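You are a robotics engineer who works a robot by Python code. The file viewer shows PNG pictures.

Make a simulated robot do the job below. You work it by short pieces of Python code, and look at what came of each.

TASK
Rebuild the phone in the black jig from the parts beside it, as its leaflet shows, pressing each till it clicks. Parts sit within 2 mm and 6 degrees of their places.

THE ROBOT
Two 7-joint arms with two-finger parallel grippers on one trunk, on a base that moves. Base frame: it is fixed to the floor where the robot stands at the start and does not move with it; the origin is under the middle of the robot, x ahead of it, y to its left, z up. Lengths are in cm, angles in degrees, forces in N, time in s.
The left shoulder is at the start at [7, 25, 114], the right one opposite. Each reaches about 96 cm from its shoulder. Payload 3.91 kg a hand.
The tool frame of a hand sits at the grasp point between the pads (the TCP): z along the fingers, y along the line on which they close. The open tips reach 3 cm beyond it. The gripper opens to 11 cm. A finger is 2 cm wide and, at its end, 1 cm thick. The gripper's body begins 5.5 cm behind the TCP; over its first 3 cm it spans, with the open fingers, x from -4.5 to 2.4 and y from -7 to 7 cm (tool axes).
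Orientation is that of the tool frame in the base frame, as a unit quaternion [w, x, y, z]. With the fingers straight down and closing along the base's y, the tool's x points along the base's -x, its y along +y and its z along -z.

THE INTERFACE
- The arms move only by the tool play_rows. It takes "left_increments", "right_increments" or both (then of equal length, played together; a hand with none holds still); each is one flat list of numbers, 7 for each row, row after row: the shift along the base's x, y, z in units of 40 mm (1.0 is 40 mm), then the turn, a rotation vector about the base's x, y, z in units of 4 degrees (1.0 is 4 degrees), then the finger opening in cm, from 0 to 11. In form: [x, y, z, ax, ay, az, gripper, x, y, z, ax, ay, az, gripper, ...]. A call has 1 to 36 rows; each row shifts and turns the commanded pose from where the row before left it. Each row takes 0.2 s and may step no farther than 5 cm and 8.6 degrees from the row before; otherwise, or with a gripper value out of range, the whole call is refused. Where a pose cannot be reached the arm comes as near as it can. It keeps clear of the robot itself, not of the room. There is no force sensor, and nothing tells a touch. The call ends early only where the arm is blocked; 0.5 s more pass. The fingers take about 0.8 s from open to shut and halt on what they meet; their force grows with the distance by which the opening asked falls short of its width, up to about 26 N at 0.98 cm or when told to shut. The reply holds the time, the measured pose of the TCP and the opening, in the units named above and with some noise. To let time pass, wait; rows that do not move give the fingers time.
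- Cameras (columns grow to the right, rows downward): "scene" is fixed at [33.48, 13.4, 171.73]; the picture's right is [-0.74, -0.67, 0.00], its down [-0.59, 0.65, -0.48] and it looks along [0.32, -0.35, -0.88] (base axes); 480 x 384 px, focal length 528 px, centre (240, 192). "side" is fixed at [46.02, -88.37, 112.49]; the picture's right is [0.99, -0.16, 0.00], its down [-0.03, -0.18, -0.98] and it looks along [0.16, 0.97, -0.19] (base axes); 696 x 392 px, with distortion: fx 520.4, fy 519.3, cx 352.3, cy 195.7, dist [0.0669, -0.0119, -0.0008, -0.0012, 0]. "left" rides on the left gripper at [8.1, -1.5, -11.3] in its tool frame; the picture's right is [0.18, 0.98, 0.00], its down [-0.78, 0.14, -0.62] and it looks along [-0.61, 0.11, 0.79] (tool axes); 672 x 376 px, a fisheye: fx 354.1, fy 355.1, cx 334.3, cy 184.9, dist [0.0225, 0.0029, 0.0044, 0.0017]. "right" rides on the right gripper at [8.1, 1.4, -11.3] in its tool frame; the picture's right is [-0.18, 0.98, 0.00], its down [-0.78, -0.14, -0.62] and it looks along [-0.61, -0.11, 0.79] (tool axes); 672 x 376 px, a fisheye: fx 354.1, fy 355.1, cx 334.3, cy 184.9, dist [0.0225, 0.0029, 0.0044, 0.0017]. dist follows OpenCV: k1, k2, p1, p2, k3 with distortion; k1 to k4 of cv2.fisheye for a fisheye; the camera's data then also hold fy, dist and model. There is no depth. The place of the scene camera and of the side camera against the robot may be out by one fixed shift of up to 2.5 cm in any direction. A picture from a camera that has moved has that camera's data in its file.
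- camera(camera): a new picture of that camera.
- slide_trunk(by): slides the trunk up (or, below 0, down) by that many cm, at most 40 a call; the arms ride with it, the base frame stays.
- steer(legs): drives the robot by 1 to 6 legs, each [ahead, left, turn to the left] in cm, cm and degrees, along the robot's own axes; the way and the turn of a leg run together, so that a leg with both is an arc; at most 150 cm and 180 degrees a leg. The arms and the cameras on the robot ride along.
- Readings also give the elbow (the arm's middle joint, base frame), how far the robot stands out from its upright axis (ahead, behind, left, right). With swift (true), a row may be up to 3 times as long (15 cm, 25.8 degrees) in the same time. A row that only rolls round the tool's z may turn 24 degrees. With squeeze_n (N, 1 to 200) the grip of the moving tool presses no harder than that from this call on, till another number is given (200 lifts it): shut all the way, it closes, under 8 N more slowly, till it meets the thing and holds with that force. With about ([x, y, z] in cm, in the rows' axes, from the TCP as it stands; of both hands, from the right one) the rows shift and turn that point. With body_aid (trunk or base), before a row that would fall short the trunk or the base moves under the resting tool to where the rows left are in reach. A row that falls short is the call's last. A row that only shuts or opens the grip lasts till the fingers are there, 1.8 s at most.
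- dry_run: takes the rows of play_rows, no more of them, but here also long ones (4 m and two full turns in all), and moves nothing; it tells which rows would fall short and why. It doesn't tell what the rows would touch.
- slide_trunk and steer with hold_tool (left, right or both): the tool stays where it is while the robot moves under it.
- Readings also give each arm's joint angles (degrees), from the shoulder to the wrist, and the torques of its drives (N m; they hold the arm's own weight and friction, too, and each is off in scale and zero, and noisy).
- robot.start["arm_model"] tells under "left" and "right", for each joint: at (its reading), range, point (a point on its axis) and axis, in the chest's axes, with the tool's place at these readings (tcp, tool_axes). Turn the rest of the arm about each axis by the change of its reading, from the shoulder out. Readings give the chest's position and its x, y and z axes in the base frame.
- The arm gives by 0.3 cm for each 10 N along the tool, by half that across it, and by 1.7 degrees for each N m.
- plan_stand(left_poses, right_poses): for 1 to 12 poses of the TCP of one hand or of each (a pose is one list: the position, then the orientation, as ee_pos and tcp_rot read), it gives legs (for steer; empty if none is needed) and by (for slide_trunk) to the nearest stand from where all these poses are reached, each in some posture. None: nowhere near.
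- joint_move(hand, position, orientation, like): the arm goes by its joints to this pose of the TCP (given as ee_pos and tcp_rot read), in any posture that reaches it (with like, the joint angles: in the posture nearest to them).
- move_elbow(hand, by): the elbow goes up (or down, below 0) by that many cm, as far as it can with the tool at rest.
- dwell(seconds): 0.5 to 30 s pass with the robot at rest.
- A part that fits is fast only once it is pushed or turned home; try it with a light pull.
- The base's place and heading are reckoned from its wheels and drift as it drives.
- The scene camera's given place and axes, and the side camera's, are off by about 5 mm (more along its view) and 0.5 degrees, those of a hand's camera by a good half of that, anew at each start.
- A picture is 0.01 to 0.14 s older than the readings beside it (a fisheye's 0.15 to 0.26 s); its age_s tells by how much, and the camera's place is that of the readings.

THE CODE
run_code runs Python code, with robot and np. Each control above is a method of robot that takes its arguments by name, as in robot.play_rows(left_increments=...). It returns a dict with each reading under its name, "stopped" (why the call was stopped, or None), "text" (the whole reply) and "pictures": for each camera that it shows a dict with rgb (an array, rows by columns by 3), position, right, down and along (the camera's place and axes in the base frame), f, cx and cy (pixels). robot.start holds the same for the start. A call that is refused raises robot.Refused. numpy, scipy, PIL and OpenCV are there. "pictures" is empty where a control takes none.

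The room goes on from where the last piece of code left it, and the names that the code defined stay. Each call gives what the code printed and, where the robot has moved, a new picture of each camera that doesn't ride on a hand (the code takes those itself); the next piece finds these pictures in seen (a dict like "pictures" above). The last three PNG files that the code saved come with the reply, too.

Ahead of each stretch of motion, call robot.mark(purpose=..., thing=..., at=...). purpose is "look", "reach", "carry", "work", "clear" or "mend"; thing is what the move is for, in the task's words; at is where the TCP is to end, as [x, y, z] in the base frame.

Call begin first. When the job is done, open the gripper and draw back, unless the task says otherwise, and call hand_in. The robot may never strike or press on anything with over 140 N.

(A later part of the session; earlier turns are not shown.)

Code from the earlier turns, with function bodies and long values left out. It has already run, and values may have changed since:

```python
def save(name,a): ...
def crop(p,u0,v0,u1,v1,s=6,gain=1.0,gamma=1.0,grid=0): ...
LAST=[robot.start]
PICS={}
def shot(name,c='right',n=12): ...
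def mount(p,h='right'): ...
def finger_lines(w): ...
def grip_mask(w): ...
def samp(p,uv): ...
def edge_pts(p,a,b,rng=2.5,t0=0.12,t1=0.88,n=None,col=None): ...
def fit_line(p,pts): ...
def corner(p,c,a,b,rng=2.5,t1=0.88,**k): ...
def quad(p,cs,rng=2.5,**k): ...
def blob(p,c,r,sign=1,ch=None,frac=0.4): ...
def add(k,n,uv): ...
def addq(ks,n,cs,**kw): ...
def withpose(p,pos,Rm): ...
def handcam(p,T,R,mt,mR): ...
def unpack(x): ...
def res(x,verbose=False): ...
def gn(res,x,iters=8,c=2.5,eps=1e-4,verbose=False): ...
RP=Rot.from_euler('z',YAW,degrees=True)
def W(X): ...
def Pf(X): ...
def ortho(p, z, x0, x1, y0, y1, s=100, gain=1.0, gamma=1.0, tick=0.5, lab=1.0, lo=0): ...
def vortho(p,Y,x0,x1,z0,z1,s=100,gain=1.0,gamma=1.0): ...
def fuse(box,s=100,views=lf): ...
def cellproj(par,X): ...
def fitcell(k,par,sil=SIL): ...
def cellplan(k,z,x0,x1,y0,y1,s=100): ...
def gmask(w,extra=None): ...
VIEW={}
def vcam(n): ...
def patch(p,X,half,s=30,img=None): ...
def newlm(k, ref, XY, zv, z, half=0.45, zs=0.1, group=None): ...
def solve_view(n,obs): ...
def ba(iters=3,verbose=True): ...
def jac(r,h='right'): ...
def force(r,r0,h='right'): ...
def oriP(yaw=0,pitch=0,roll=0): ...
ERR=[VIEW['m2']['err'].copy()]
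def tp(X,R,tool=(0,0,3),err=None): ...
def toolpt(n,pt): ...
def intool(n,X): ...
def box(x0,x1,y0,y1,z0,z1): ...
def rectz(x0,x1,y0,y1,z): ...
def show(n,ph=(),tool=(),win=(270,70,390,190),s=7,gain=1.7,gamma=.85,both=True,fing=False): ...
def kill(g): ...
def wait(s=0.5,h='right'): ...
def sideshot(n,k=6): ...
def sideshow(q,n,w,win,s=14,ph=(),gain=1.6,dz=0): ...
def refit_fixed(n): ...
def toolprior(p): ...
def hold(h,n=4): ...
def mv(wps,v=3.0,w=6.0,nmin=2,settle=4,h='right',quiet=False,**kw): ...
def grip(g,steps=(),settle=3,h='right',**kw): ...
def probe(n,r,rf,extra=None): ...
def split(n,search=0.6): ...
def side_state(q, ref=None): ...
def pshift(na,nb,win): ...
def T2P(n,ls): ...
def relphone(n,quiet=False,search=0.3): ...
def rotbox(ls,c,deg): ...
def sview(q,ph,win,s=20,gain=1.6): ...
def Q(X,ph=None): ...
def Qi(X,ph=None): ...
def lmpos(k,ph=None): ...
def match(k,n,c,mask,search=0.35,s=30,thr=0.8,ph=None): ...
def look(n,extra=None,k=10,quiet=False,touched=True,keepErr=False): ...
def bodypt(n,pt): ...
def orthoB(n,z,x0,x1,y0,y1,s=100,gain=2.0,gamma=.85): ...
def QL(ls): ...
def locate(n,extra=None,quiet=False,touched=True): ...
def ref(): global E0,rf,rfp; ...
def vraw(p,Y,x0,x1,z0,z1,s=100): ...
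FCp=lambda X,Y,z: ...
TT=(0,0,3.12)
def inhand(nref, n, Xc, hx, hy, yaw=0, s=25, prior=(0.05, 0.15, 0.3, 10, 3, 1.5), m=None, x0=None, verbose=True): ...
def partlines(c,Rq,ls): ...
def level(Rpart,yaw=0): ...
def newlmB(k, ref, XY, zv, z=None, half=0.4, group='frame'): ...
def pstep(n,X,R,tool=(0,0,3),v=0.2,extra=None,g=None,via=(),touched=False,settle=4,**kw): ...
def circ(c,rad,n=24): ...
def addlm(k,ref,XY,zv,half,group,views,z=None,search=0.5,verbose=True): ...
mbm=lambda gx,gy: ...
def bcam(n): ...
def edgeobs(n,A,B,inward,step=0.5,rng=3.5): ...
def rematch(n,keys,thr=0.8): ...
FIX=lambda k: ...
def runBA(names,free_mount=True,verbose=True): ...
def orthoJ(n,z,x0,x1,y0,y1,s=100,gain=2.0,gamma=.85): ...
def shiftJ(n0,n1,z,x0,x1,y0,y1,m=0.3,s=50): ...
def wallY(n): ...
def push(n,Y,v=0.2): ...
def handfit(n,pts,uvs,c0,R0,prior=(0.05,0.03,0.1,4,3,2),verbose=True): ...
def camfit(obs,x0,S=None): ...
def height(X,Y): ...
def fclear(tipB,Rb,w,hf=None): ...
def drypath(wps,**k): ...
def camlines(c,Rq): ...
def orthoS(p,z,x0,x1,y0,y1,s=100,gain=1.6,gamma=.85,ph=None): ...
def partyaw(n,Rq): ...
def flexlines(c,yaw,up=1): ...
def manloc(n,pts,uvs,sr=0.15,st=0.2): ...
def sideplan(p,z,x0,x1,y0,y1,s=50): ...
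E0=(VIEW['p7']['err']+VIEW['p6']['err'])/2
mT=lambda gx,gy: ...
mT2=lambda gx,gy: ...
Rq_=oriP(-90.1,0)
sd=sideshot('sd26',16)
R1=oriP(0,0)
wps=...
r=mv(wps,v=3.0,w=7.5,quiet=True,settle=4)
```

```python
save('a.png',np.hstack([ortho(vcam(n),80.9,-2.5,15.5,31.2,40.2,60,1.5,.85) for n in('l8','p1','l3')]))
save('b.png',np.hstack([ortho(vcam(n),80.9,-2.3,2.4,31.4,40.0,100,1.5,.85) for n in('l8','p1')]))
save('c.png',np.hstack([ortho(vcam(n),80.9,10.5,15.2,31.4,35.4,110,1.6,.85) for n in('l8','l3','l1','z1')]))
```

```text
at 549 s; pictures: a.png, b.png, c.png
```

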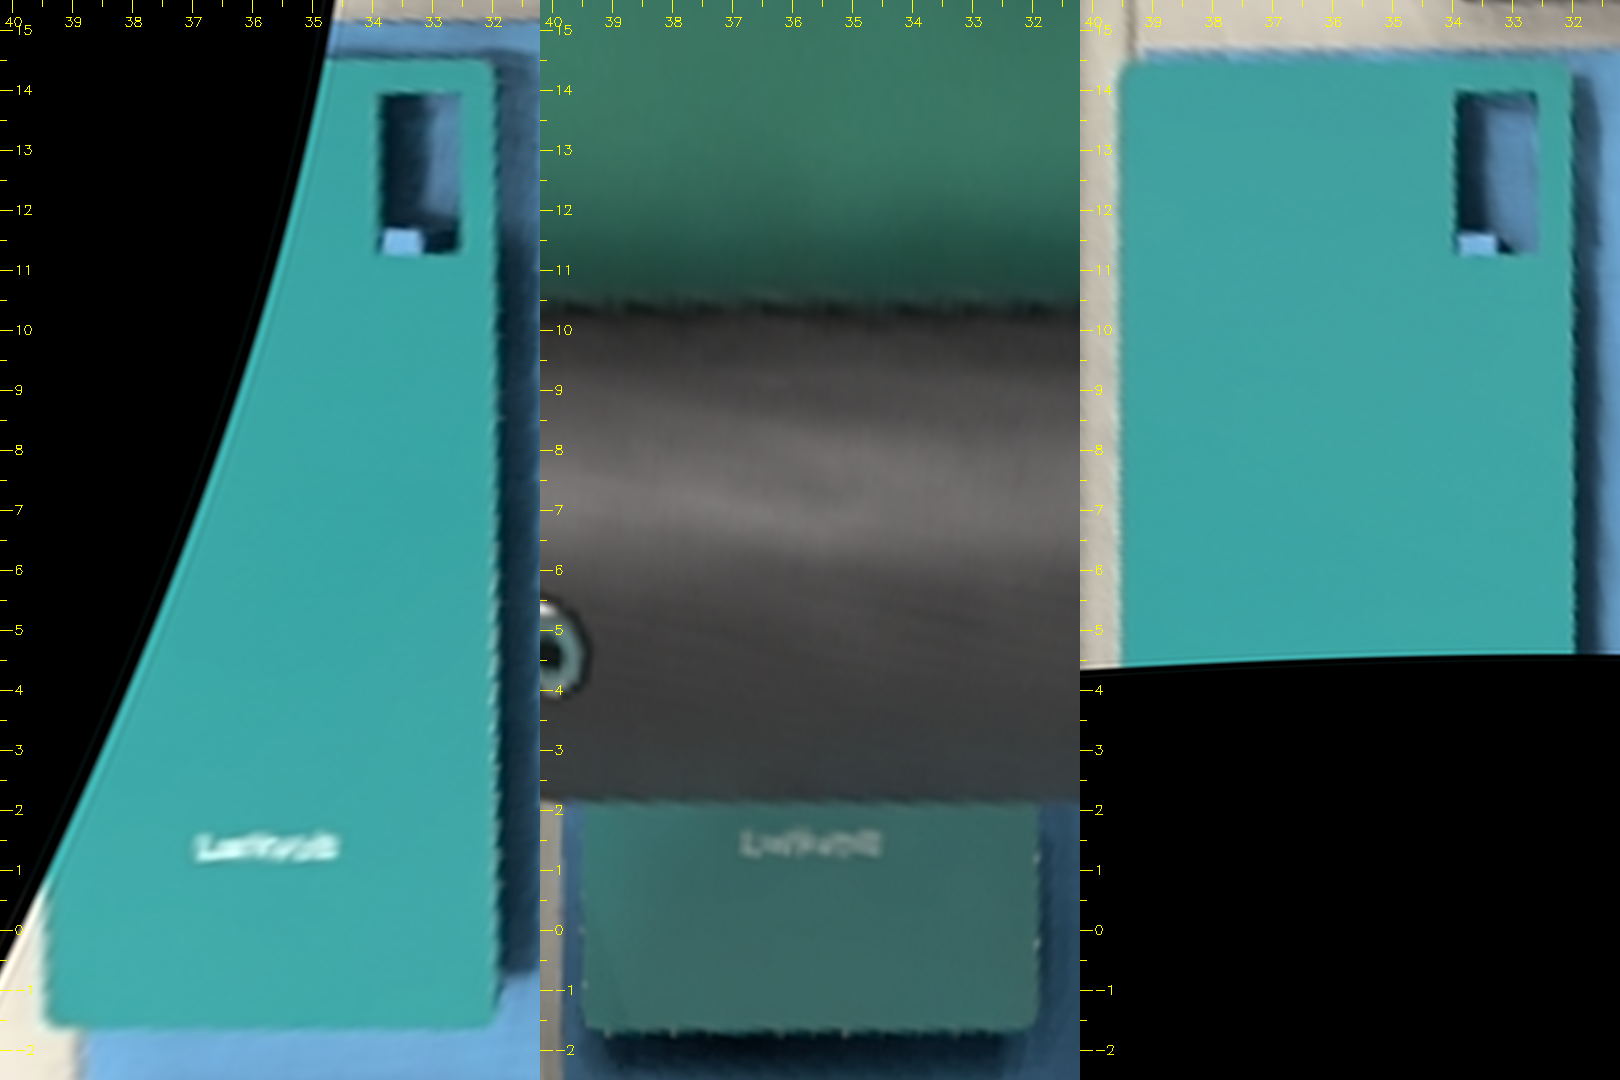

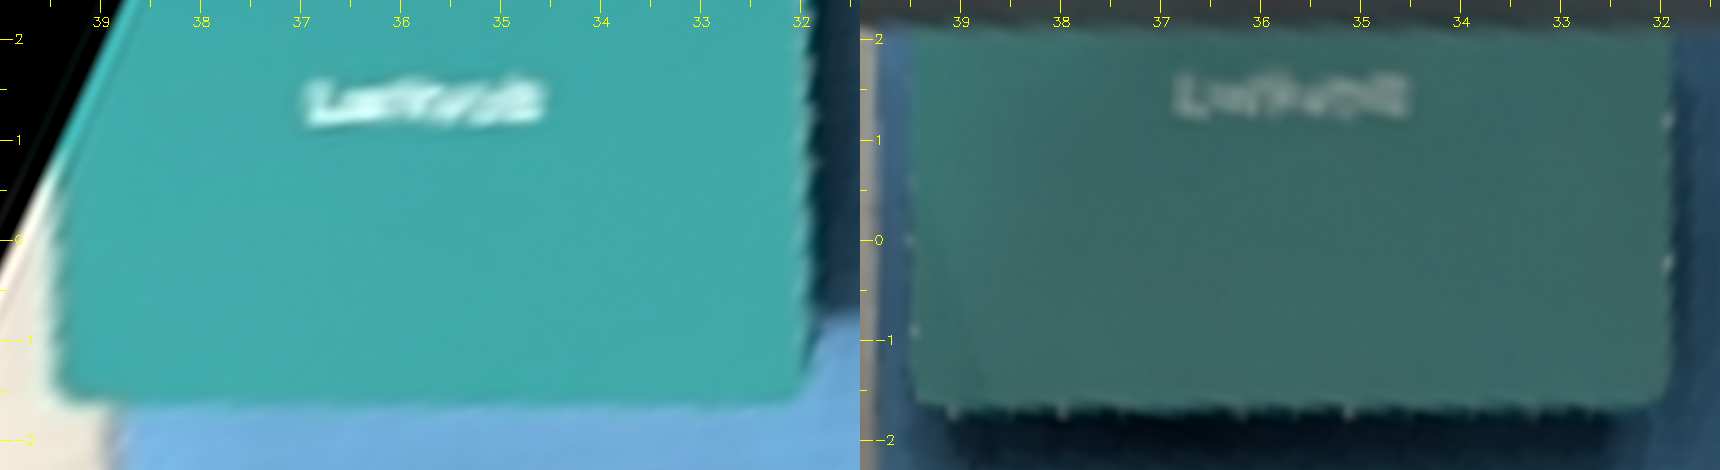

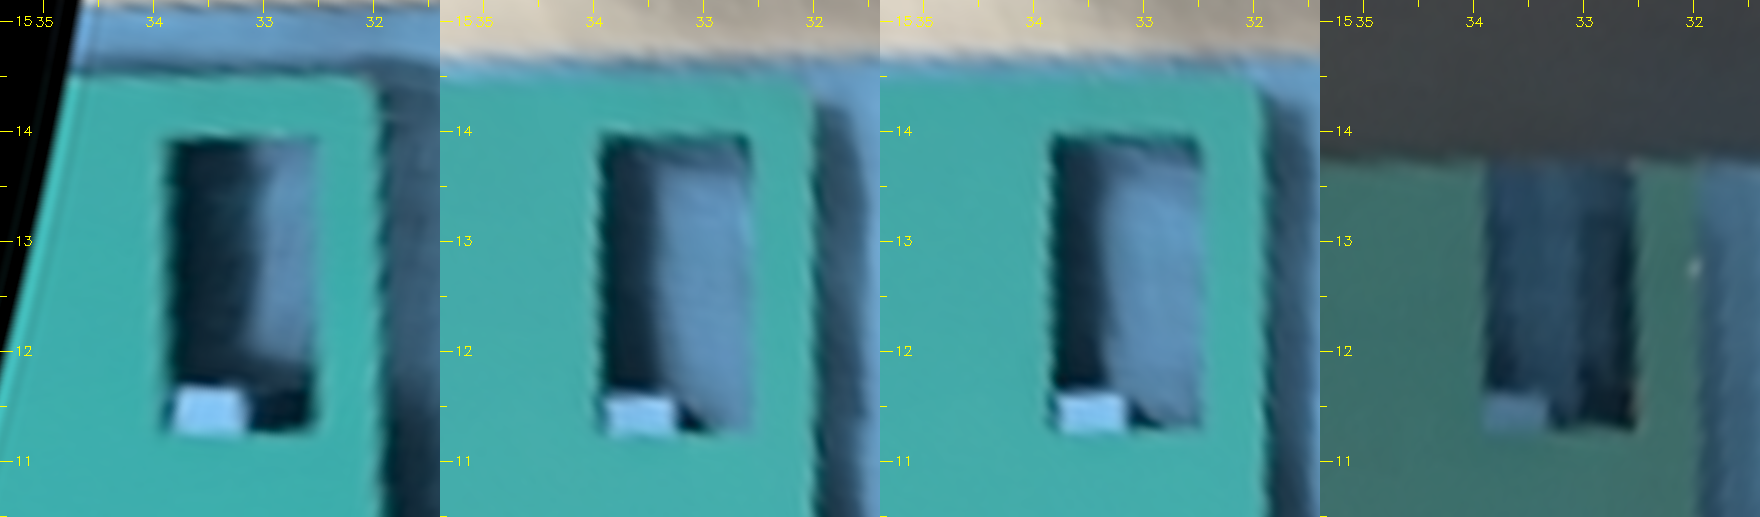

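```python
VIEW['z1']['T']=VIEW['z1']['T']+RP.apply([-0.02,-0.06,0]); ERR[0]=VIEW['z1']['T']-PICS['z1']['cmd']['p']
newlm('lg1','z1',(1.41,36.6),80.9,80.9,0.45,0.05,'back'); newlm('lg2','z1',(1.41,34.85),80.9,80.9,0.45,0.05,'back'); newlm('wn1','z1',(11.27,32.52),80.9,80.9,0.4,0.05,'back'); newlm('wn2','z1',(11.3,33.8),80.9,80.9,0.4,0.05,'back')
newlm('tsF','z1',(1.6,24.9),80.8,80.8,0.5,0.05,'tmp2')
r=mv([(tp((6.42,35.71,80.65),R1,TT),R1,8.15)],v=0.6,quiet=True,settle=4)
look('z2'); print(toolpt('z2',TT),r['right_width'])
r=grip(0,settle=2,squeeze_n=7,quiet=True); print(r['right_width'])
kill('back')
shot('z3',n=8); VIEW['z3']=dict(VIEW['z2']); VIEW['z3']['w']=r['right_width']+0.05
mB=lambda gx,gy:(((gx<-4.4)&(gx>-5.6)&(abs(gy)<1.5))|((gx>4.4)&(gy<-1.4)&(gy>-3.5)))
cK,RK=inhand('z2','z3',(6.42,35.71,80.9),6.2,3.5,s=15,prior=(0.08,0.15,0.15,2,3,1),m=mB)
save('a.png',np.hstack([crop(PICS[n]['rgb'],210,0,450,235,4,1.5,.85,grid=10) for n in('z2','z3')]))
```

```text
z2 fixed 3 phone 0 rms 0.08 bad [] sd [0.014 0.014 0.038] err [0.052 0.175 0.343] rot [ 0.38 -0.04 -0.13] PH [ 0.01  0.03 -0.25]
[ 6.37666004 35.73108841 80.6305646 ] 8.17
7.57
centre in tool [-0.034  0.03   2.848] was [-0.044 -0.019  2.85 ] rot about tool xyz [-0.1 -0.2 -0.2] sd [0.03 0.02 0.1  1.6  0.83 0.24] rms 0.06285714285714286
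at 552 s; pictures: scene, side, a.png
```

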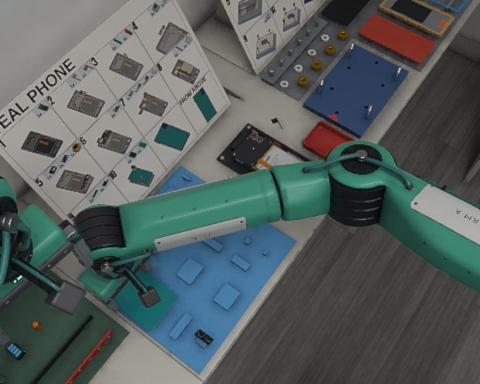

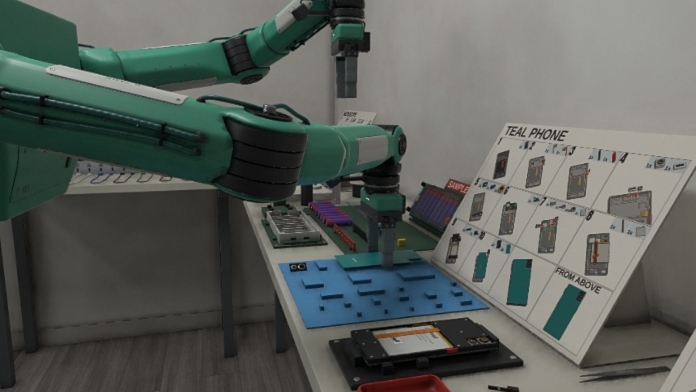

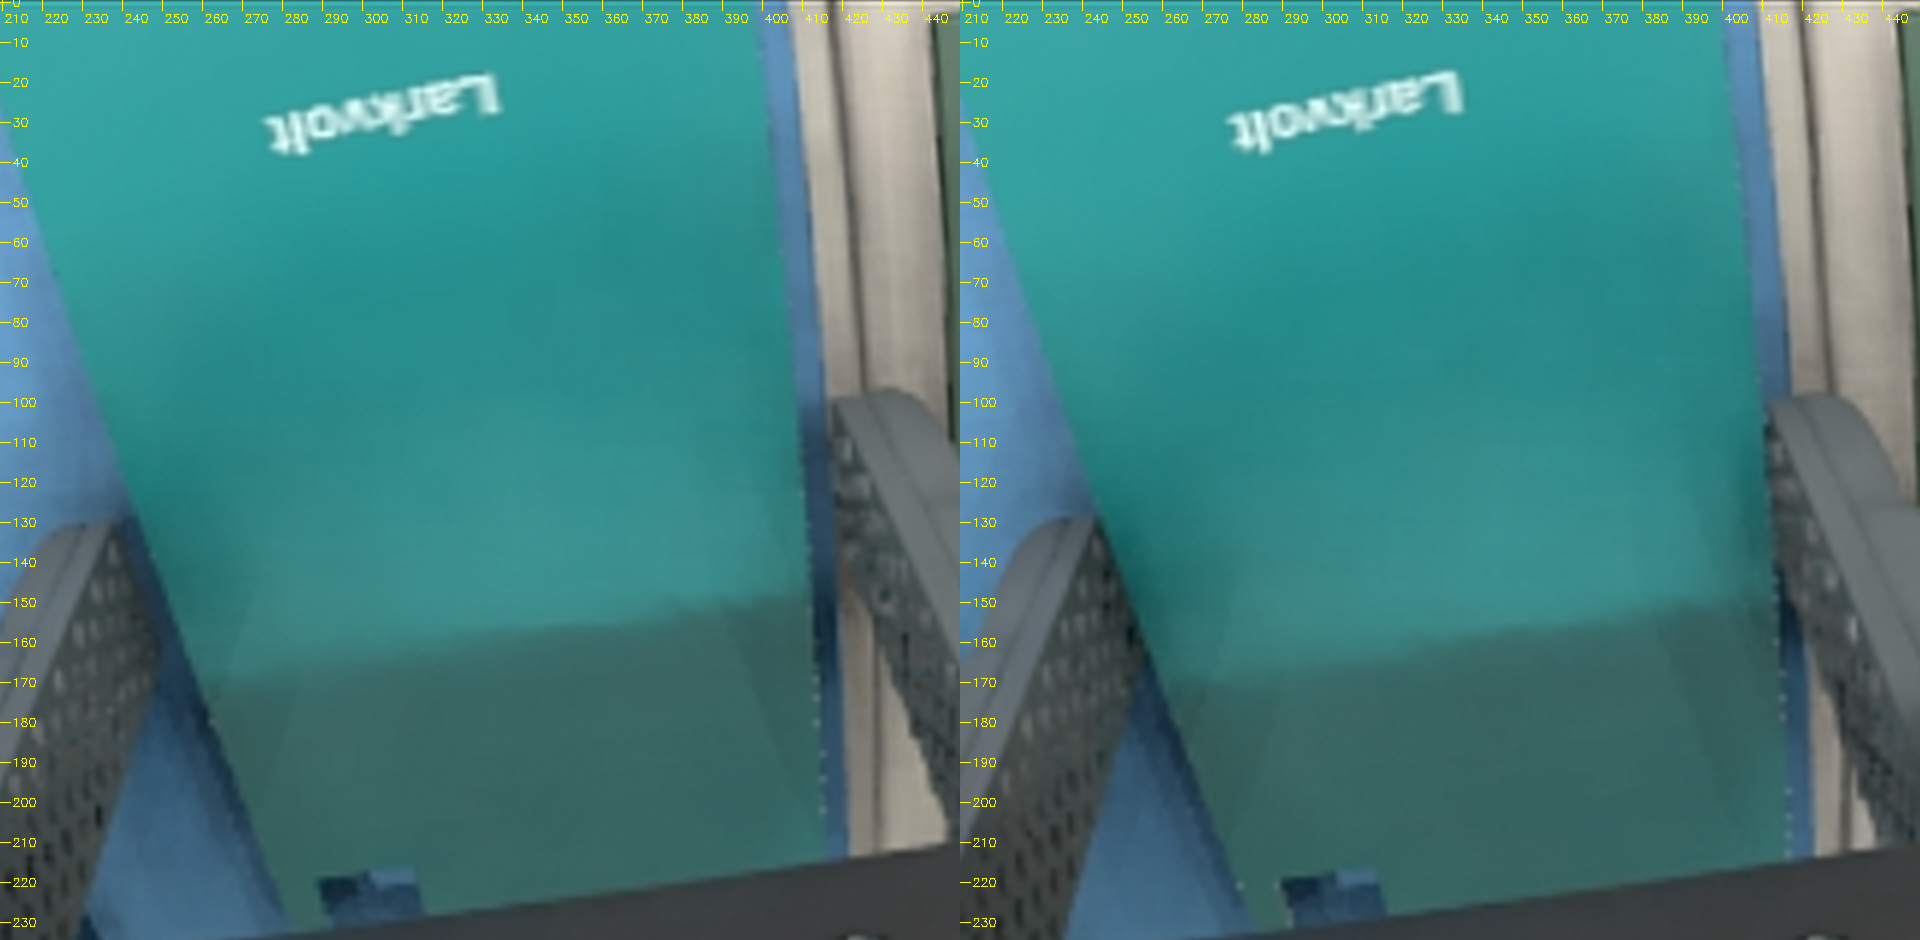

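```python
import inspect
print(list(VIEW.keys())[-8:])
ps=sideshot('sd_k0',4)
save('a.png',np.clip(PICS[list(VIEW.keys())[-1]]['rgb']*1.5,0,255))
save('b.png',crop(ps,200,120,560,320,4,1.4,0.85))
```

```text
['q4', 'q5', 'q6', 'q7', 'q8', 'z1', 'z2', 'z3']
at 552 s; pictures: a.png, b.png
```

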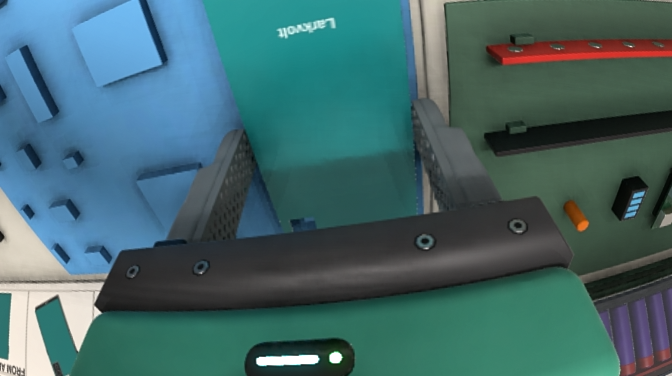

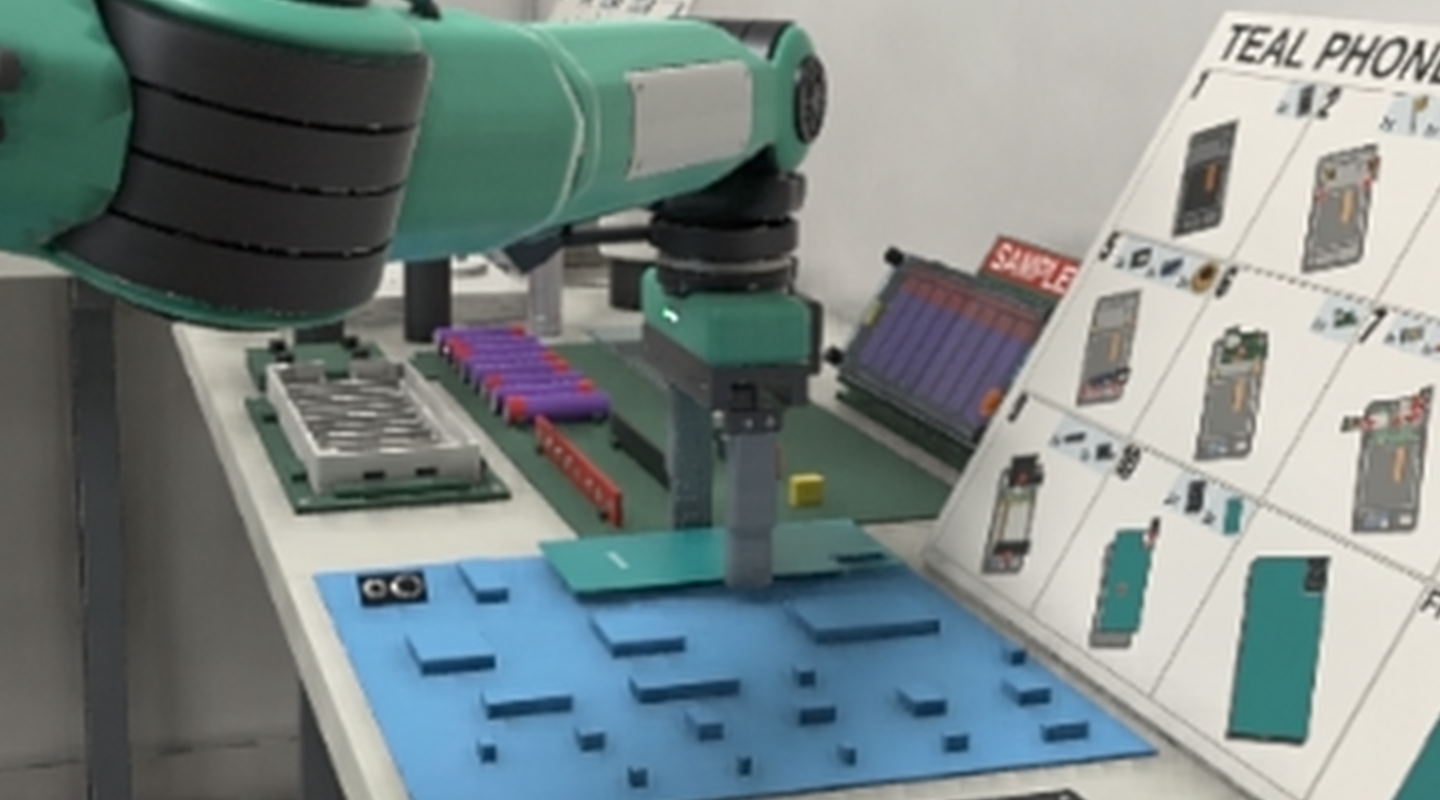

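```python
Rp=level(RK)
print((Rp*R1.inv()).as_rotvec(degrees=True))
goal=tp(Q((0,0,83.2)),Rp,cK)
robot.mark(purpose='carry',thing='back cover',at=[float(x) for x in tp(Q((0,0,82.48)),Rp,cK)])
r=mv([(tp((6.42,35.65,81.5),R1,cK),R1,None,0.5),(tp((6.2,34.5,82.5),R1,cK),R1,None,1.0)],v=1.0,settle=3,squeeze_n=7)
EX=[tuple(cK+RK.apply((x,y,z))) for x in(-8.2,8.2) for y in(-3.85,3.85) for z in (0,-0.12)]
look('z4',extra=EX,k=8)
c_,R_=inhand('z2','z4',(6.42,35.71,80.9),6.2,3.5,s=15,prior=(0.08,0.15,0.15,2,3,1),m=mB)
ps=sideshot('sd_k1',4)
save('a.png',np.clip(PICS['z4']['rgb']*1.5,0,255))
save('b.png',crop(ps,300,210,460,300,8,1.4,0.85))
```

```text
[ 0.24261162  0.13478028 -0.5658389 ]
right t 553.8 pos [68.08  3.02 85.52] err [0.15 0.12 0.51] rot err [ 0.22  0.13 -0.13] w 7.57 stopped None
z4 fixed 2 phone 0 rms 0.11 bad [] sd [0.03  0.046 0.062] err [0.143 0.14  0.246] rot [ 0.24  0.07 -0.06] PH [ 0.01  0.03 -0.25]
centre in tool [-0.029  0.042  2.907] was [-0.044 -0.019  2.85 ] rot about tool xyz [ 0.3  0.7 -0.3] sd [0.03 0.05 0.1  1.71 0.94 0.5 ] rms 0.28285714285714286
at 554 s; pictures: scene, side, a.png, b.png
```

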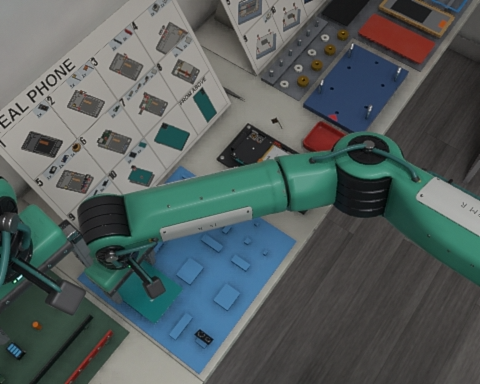

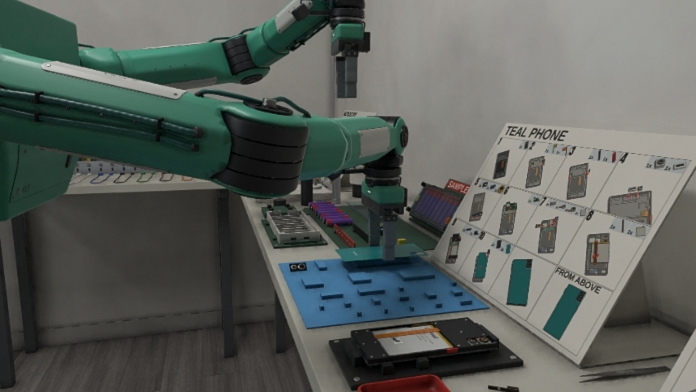

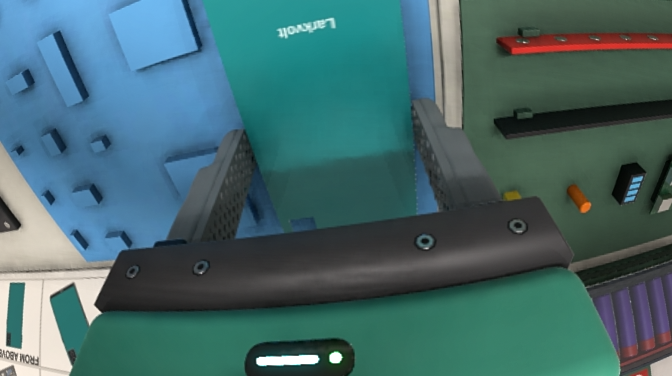

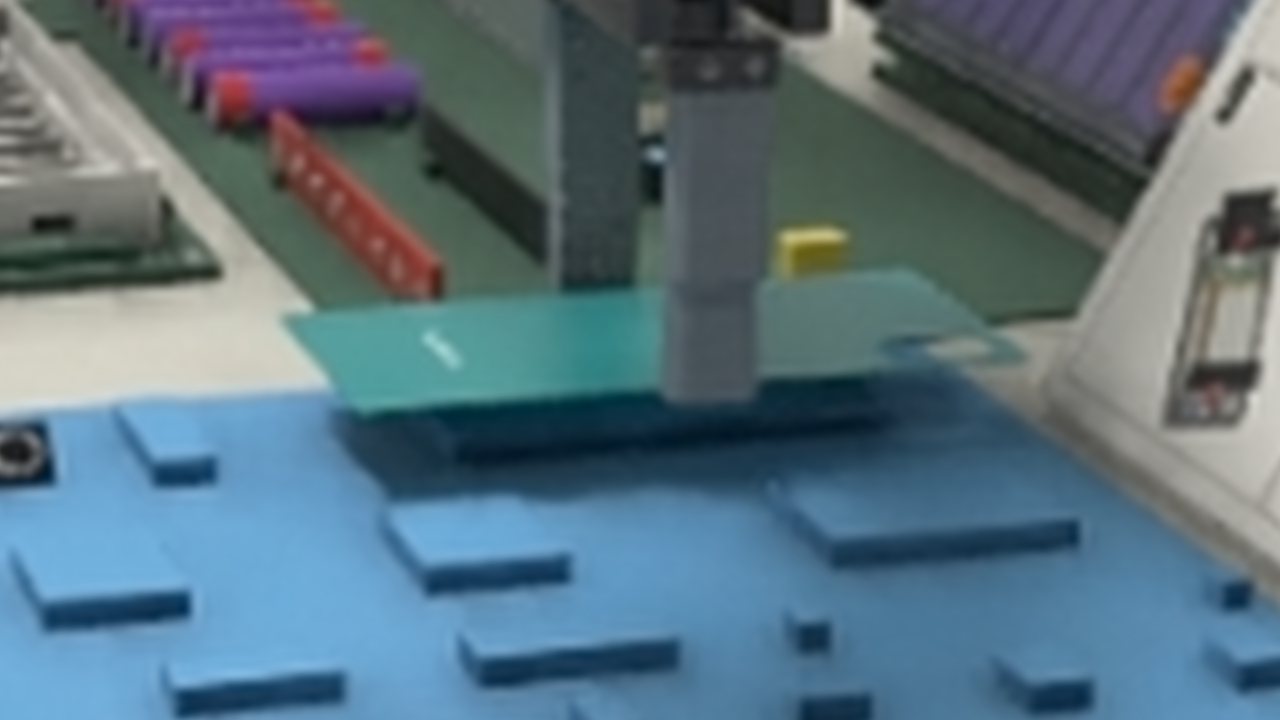

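```python
ERR[0]=np.array([0.05,0.16,0.36])
r=mv([(tp((5.6,31.5,83.0),R1,cK),R1,None,2.0),(tp(Q((0.4,3.5,83.5)),Rp,cK),Rp,None,2.8),(tp(Q((0,0,83.2)),Rp,cK),Rp,None,1.4)],v=2.8,settle=4,squeeze_n=7)
look('z5',extra=EX,k=10,touched=False)
print(VIEW['z5']['res'])
c_,R_=inhand('z2','z5',(6.42,35.71,80.9),6.2,3.5,s=15,prior=(0.08,0.15,0.15,2,3,1),m=mB)
print('cover centre',bodypt('z5',cK),partyaw('z5',RK))
ps=sideshot('sd_k2',6)
save('a.png',show('z5',ph=QL(rectz(-8.1,8.1,-3.78,3.78,82.2)),tool=partlines(cK,RK,rectz(-8.09,8.09,-3.78,3.78,0)+rectz(4.85,7.55,-3.19,-1.83,0)),win=(130,0,540,260),s=3.5,both=False))
save('b.png',crop(ps,325,290,535,392,7,1.6,0.85))
```

```text
right t 558.3 pos [ 65.51 -32.03  86.19] err [ 0.01 -0.01  0.5 ] rot err [ 0.21 -0.11 -0.13] w 7.57 stopped None
z5 fixed 1 phone 0 rms 0.02 bad [] sd [0.055 0.062 0.082] err [0.123 0.022 0.313] rot [ 0.21 -0.14 -0.08] PH [ 0.01  0.03 -0.25]
{'stE': [0.0, 0.0]}
centre in tool [-0.033  0.002  2.916] was [-0.044 -0.019  2.85 ] rot about tool xyz [1.5 0.6 0.1] sd [0.03 0.02 0.1  1.56 0.8  0.2 ] rms 0.24285714285714288
cover centre [ 0.06417433 -0.12171204 83.15283822] [ 0.19 -0.16 -0.08]
at 558 s; pictures: scene, side, a.png, b.png
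```

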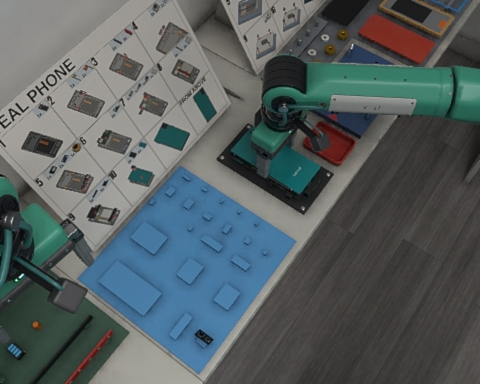

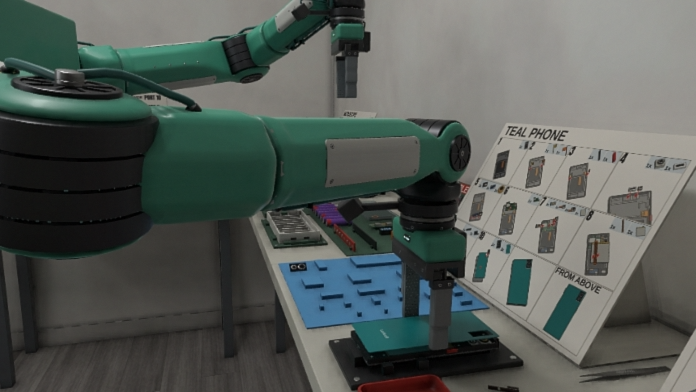

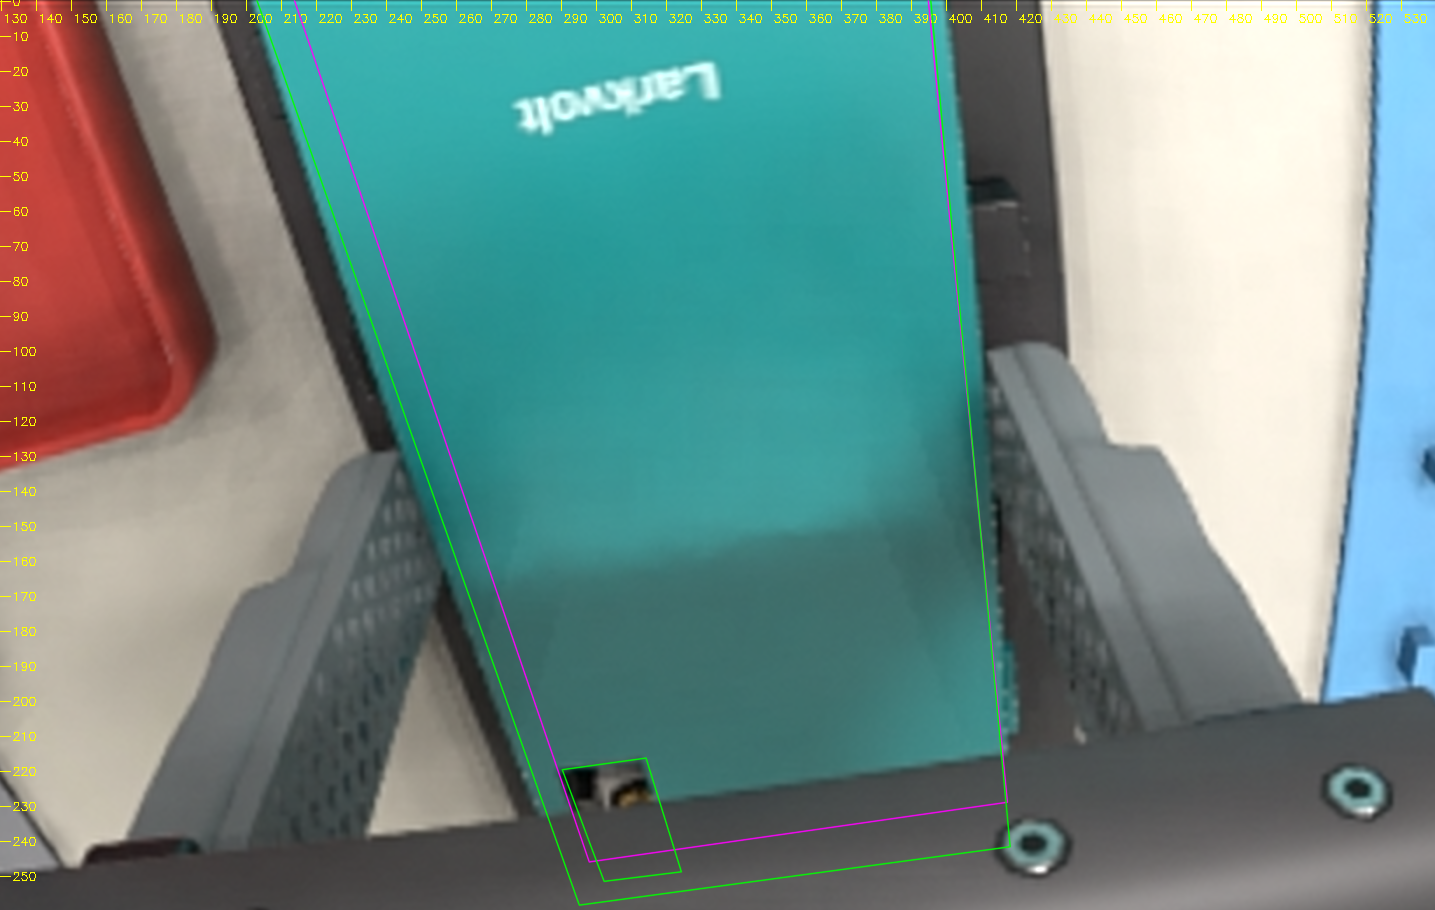

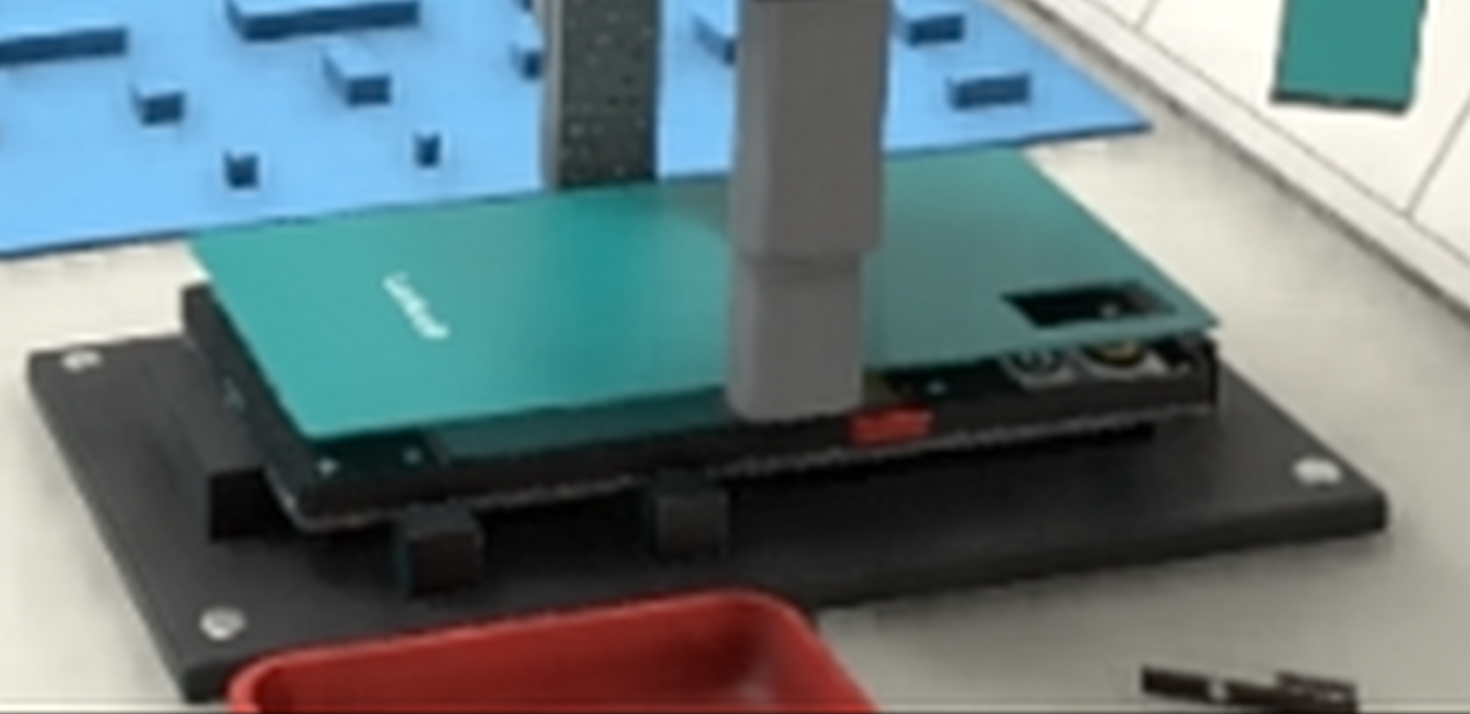

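```python
save('a.png',crop(PICS['z5'],0,0,672,376,2.2,1.3,0.85,grid=50))
for n in ['q1','q2','q3','q4','q5','q6','q7','q8','z1','z2','z3']:
    if n in VIEW: print(n,toolpt(n,TT).round(2),(VIEW[n]['R']*R1.inv()).as_rotvec(degrees=True).round(1),len(VIEW[n]['obs']),VIEW[n]['w'])
a=ortho(vcam('z2'),80.9,-3,14,31,40.5,s=60,gain=1.6,gamma=.85)
b=ortho(vcam('z1'),80.9,-3,14,31,40.5,s=60,gain=1.6,gamma=.85)
save('b.png',np.hstack([a,b]))
```

```text
q1 [-0.01 26.96 81.93] [ -0.4   0.1 -90.1] 4 6.26
q2 [-0.06 26.97 80.66] [ -0.1  -0.3 -90. ] 3 5.88
q3 [-0.06 26.97 80.66] [ -0.1  -0.3 -90. ] 3 5.13
q4 [ 5.44  0.42 82.98] [ -0.3  -0.5 -90. ] 12 5.28
q5 [ 5.34  0.5  82.26] [  0.2  -0.4 -90. ] 13 5.28
q6 [ 5.33  0.39 82.87] [  0.5  -0.1 -90.3] 12 2.19
q7 [ 5.2   0.32 82.19] [  0.1  -0.1 -90.3] 12 2.02
q8 [ 5.42  2.01 84.34] [ -0.1  -0.2 -83. ] 13 6.25
z1 [ 6.57 35.73 81.91] [ 0.1  0.  -0.1] 1 8.819999999999999
z2 [ 6.38 35.73 80.63] [ 0.4 -0.  -0.1] 3 8.37
z3 [ 6.38 35.73 80.63] [ 0.4 -0.  -0.1] 3 7.62
at 558 s; pictures: a.png, b.png
```

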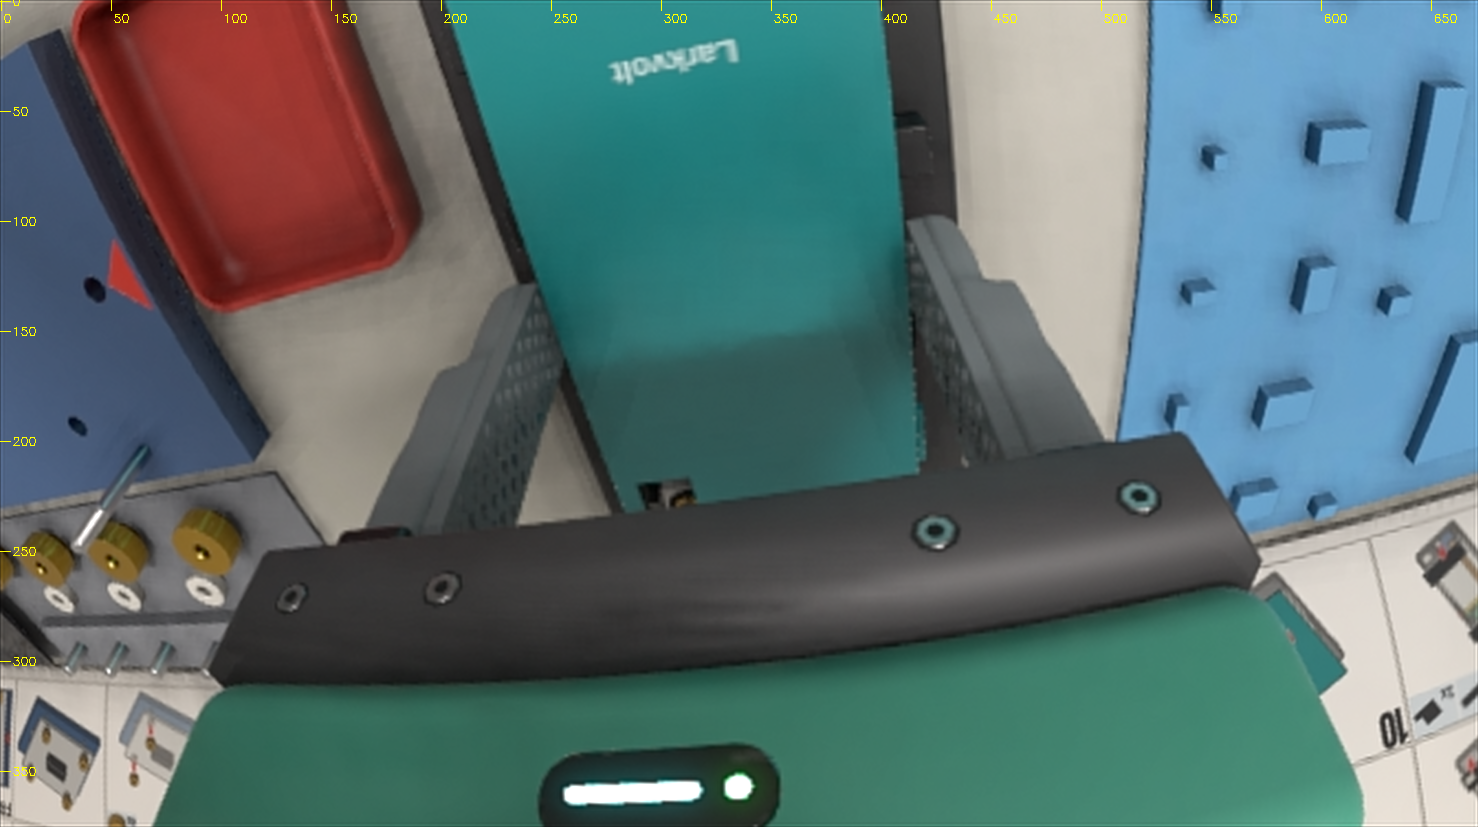

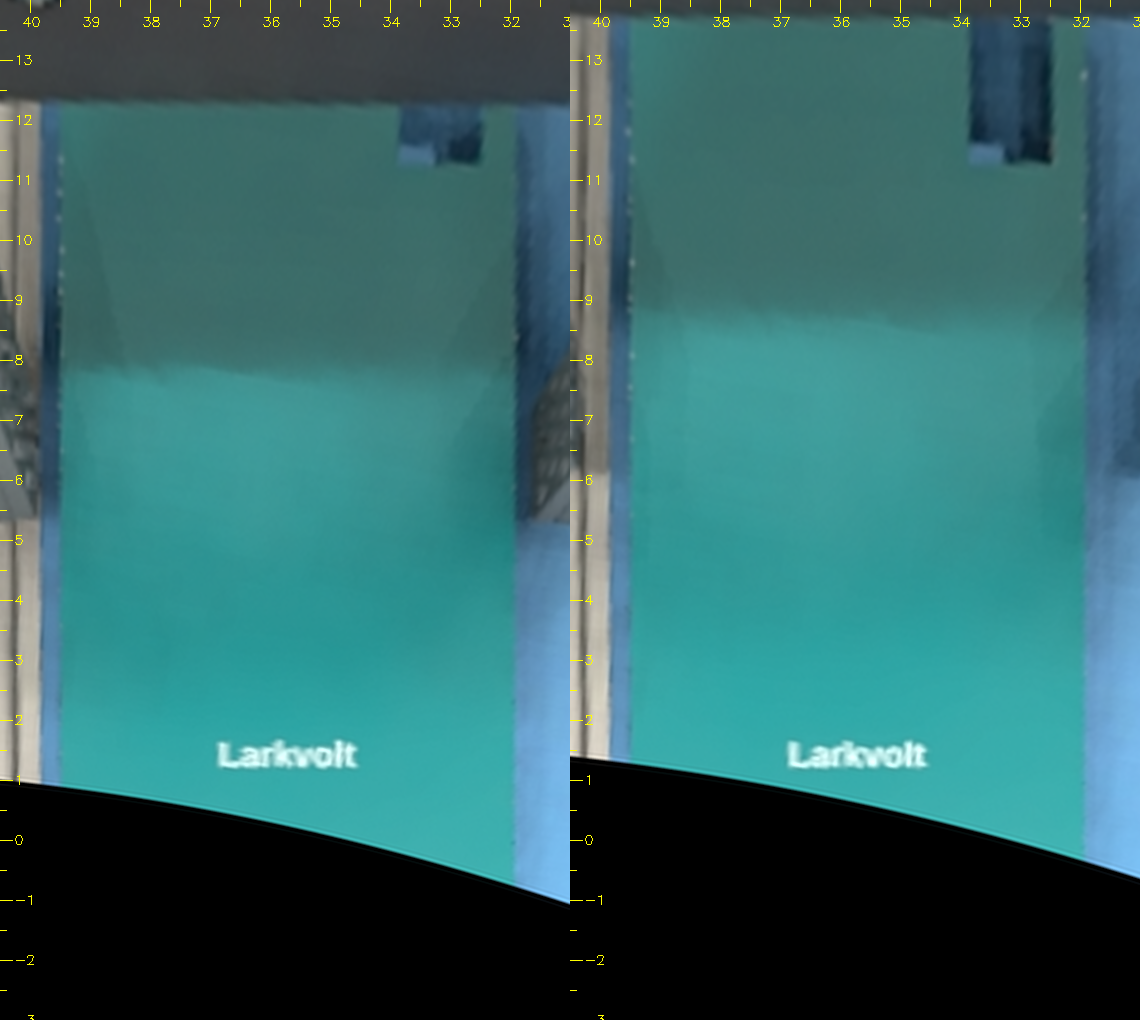

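```python
for n in VIEW:
    try:
        t=toolpt(n,TT); a=(VIEW[n]['R']*R1.inv()).as_rotvec(degrees=True)
        if abs(a[2])<25 and t[1]<14 and 'obs' in VIEW[n]: print(n,t.round(1),a.round(0),len(VIEW[n]['obs']),end=' | ')
    except Exception as e: pass
```

```text
o11 [ 4.4 -0.  83.7] [  3. -27.  -0.] 11 | k4 [ 1.7  3.8 82.7] [ 0. -0.  0.] 19 | k5 [ 1.7  3.8 82.1] [-0. -0.  0.] 16 | k6 [ 1.7  3.8 83.3] [0. 0. 0.] 19 | r1 [ 8.8 12.5 82.3] [  2. -20.   0.] 15 | r2 [ 8.8 12.5 81.3] [  2. -20.  -0.] 12 | r3 [ 8.8 12.5 81.2] [  2. -20.  -0.] 14 | r4 [ 2.9 -3.8 83.1] [  2. -20.  -1.] 13 | r5 [ 2.9 -3.9 82.5] [  2. -20.  -1.] 14 | r6 [ 2.7 -3.9 82.4] [  2. -20.  -1.] 12 | r7 [ 2.7 -3.9 82.4] [  2. -20.  -1.] 13 | r8 [ 2.7 -3.8 82.5] [  2. -20.  -1.] 14 | r9 [ 2.8 -3.8 82.5] [  2. -20.  -1.] 13 | r10 [ 3.   0.1 83.4] [  2. -20.  -0.] 16 | r11 [ 2.9  0.  82.6] [  2. -20.   0.] 15 | r12 [ 3.1  0.  83.7] [  2. -20.   0.] 17 | r13 [ 1.9  0.1 82.9] [-0. -0.  4.] 17 | r14 [ 1.9  0.  82.2] [-0. -0.  3.] 15 | r15 [ 1.8  0.1 83.5] [-0. -0.  4.] 18 | f1 [-0.8 12.5 82.1] [-0. -0. -0.] 23 | f2 [-0.8 12.5 80.8] [-0.  0. -0.] 22 | f3 [-0.8 12.5 80.8] [ 0.  0. -0.] 23 | f4 [ 6.8 -1.2 82.5] [ 0.  0. -0.] 10 | f5 [ 6.8 -1.  81.9] [-0. -0. -0.] 11 | f6 [ 6.8 -1.1 81.8] [-0. -0. -0.] 11 | f7 [ 6.7 -1.1 82.4] [ 0.  0. -0.] 11 | f8 [ 6.7 -0.  82.1] [-0. -0. -0.] 11 | f9 [ 6.8 -0.  82. ] [-0. -0. -0.] 11 | f10 [ 6.6  2.6 83.5] [-0.  0. -0.] 19 | e1 [ 3.3 12.5 81.4] [-0.  0. -0.] 24 | e2 [ 3.4 12.4 80.1] [ 0.  0. -0.] 19 | e3 [ 3.4 12.4 80.1] [ 0.  0. -0.] 21 | e4 [ 3.2 12.4 81.7] [ 0.  0. -0.] 23 | e7 [-6.7 13.  81.5] [ 0. -0. 16.] 15 | e8 [-7.8 12.8 81.3] [ 0.  0. 16.] 11 | e9 [-8.5 12.5 80.3] [ 0.  0. 16.] 10 | e10 [-10.   12.1  81.2] [ 0.  0. 16.] 8 | e11 [-10.3  12.   80.1] [ 0.  0. 15.] 6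 | e12 [-10.3  12.   80.1] [ 0.  0. 15.] 6 | e13 [ 6.8  0.2 82.7] [-0.  0.  0.] 12 | e14 [ 6.7  0.3 82.1] [-0.  0.  0.] 12 | e15 [ 6.7  0.4 82.5] [-0.  0.  0.] 11 | e16 [ 6.6 -0.2 82. ] [-0.  0. -1.] 10 | e17 [ 6.7 -0.7 82. ] [ 0.  0. -1.] 12 | e18 [ 6.7  1.2 81.9] [-0. -0. -1.] 13 | e19 [ 7.2  4.2 83.4] [ 0. -0.  0.] 16 | s4 [-6.9 -2.1 82.9] [-0.  0.  0.] 13 | s5 [-6.8 -2.1 82.2] [-5. -1.  0.] 12 | s6 [-6.6 -2.1 82.9] [-0. -0.  0.] 14 | s7 [-6.6 -2.1 82. ] [0. 0. 0.] 12 | s8 [-2.5  3.2 83.6] [ 0. -0. -3.] 19 | b4 [-6.7  0.9 82.6] [-3.  1. -0.] 13 | b5 [-6.8  0.9 82.1] [-3.  1. -0.] 11 | b6 [-6.   1.1 83. ] [  2. -15.  -0.] 20 | b7 [-6.   0.9 82. ] [  2. -15.  -0.] 17 | v1 [-4.4 12.5 82. ] [ 0.  0. -0.] 21 | v2 [-4.  12.5 80.9] [ 0.  0. -0.] 17 | v3 [-4.  12.5 80.9] [ 0.  0. -0.] 17 | v4 [-6.5  3.  82.8] [ 0.  0. -0.] 17 | v5 [-6.4  3.  82.3] [ 0.  0. -0.] 16 | v6 [-6.5  3.1 82.5] [ 0.  0. -0.] 18 | v7 [-6.9  4.2 81.9] [-0. -0.  0.] 16 | v8 [-7.4 10.  83.5] [0. 0. 0.] 20 | n4 [ 3.9 -0.  83. ] [-0. -0.  1.] 9 | n5 [ 3.9  0.  82.4] [-0.  0.  0.] 8 | n6 [ 4.   0.  82.3] [-0.  0.  0.] 7 | n7 [ 4.  -0.  82.5] [-0.  0. -0.] 7 | n8 [ 5.1 -0.1 81.8] [-0. -0. -0.] 11 | n9 [ 3.   7.5 83.6] [-0.  0. -0.] 22 | d10 [-7.9 12.9 81.7] [ 0.  0. 17.] 22 | d11 [-8.  12.8 80.1] [ 0.  0. 17.] 21 | d12 [-8.5 12.7 81.2] [ 0. -0. 17.] 21 | d13 [-8.5 12.8 80. ] [ 0. -0. 17.] 19 | d14 [-8.2 12.4 81.6] [-0. -0. 17.] 20 | d14a [-8.2 12.4 81.6] [-0. -0. 17.] 20 | p4 [-6.8 -0.1 82.9] [ 0.  0. -0.] 6 | p5 [-6.8  0.1 82.3] [-0.  1. -0.] 7 | p6 [-6.8  0.  82.2] [-0.  1. -0.] 8 | p7 [-6.9 -0.  82.9] [-0.  1. -0.] 5 | p8 [-6.7  0.1 82.1] [-0. -0. -0.] 6 | p9 [-6.   1.2 84.3] [ 0.  0. -8.] 6 | z5 [ 0.  -0.1 82.9] [ 0. -0. -1.] 1 | def match(k,n,c,mask,search=0.35,s=30,thr=0.8,ph=None):
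    L=MAP[k]; X=lmpos(k,ph); d=W(X)-c['position']; d/=np.linalg.norm(d)
    if d@c['along']<0.55: return None
    if patch(c,X,L['half']+0.1,s,img=mask).min()<1: return None
at 558 s; pictures: none, as the robot has not moved
```

```python
row=[ortho(vcam(n),80.8,-8,16,2,20,s=32,gain=1.4,gamma=.85,lab=2) for n in ['z5','n8','n9']]
save('a.png',np.hstack(row))
row=[ortho(vcam(n),80.8,-8,16,-26,-4,s=28,gain=1.4,gamma=.85,lab=2) for n in ['z5','r15','s8']]
save('b.png',np.hstack(row))
```

```text
at 558 s; pictures: a.png, b.png
```

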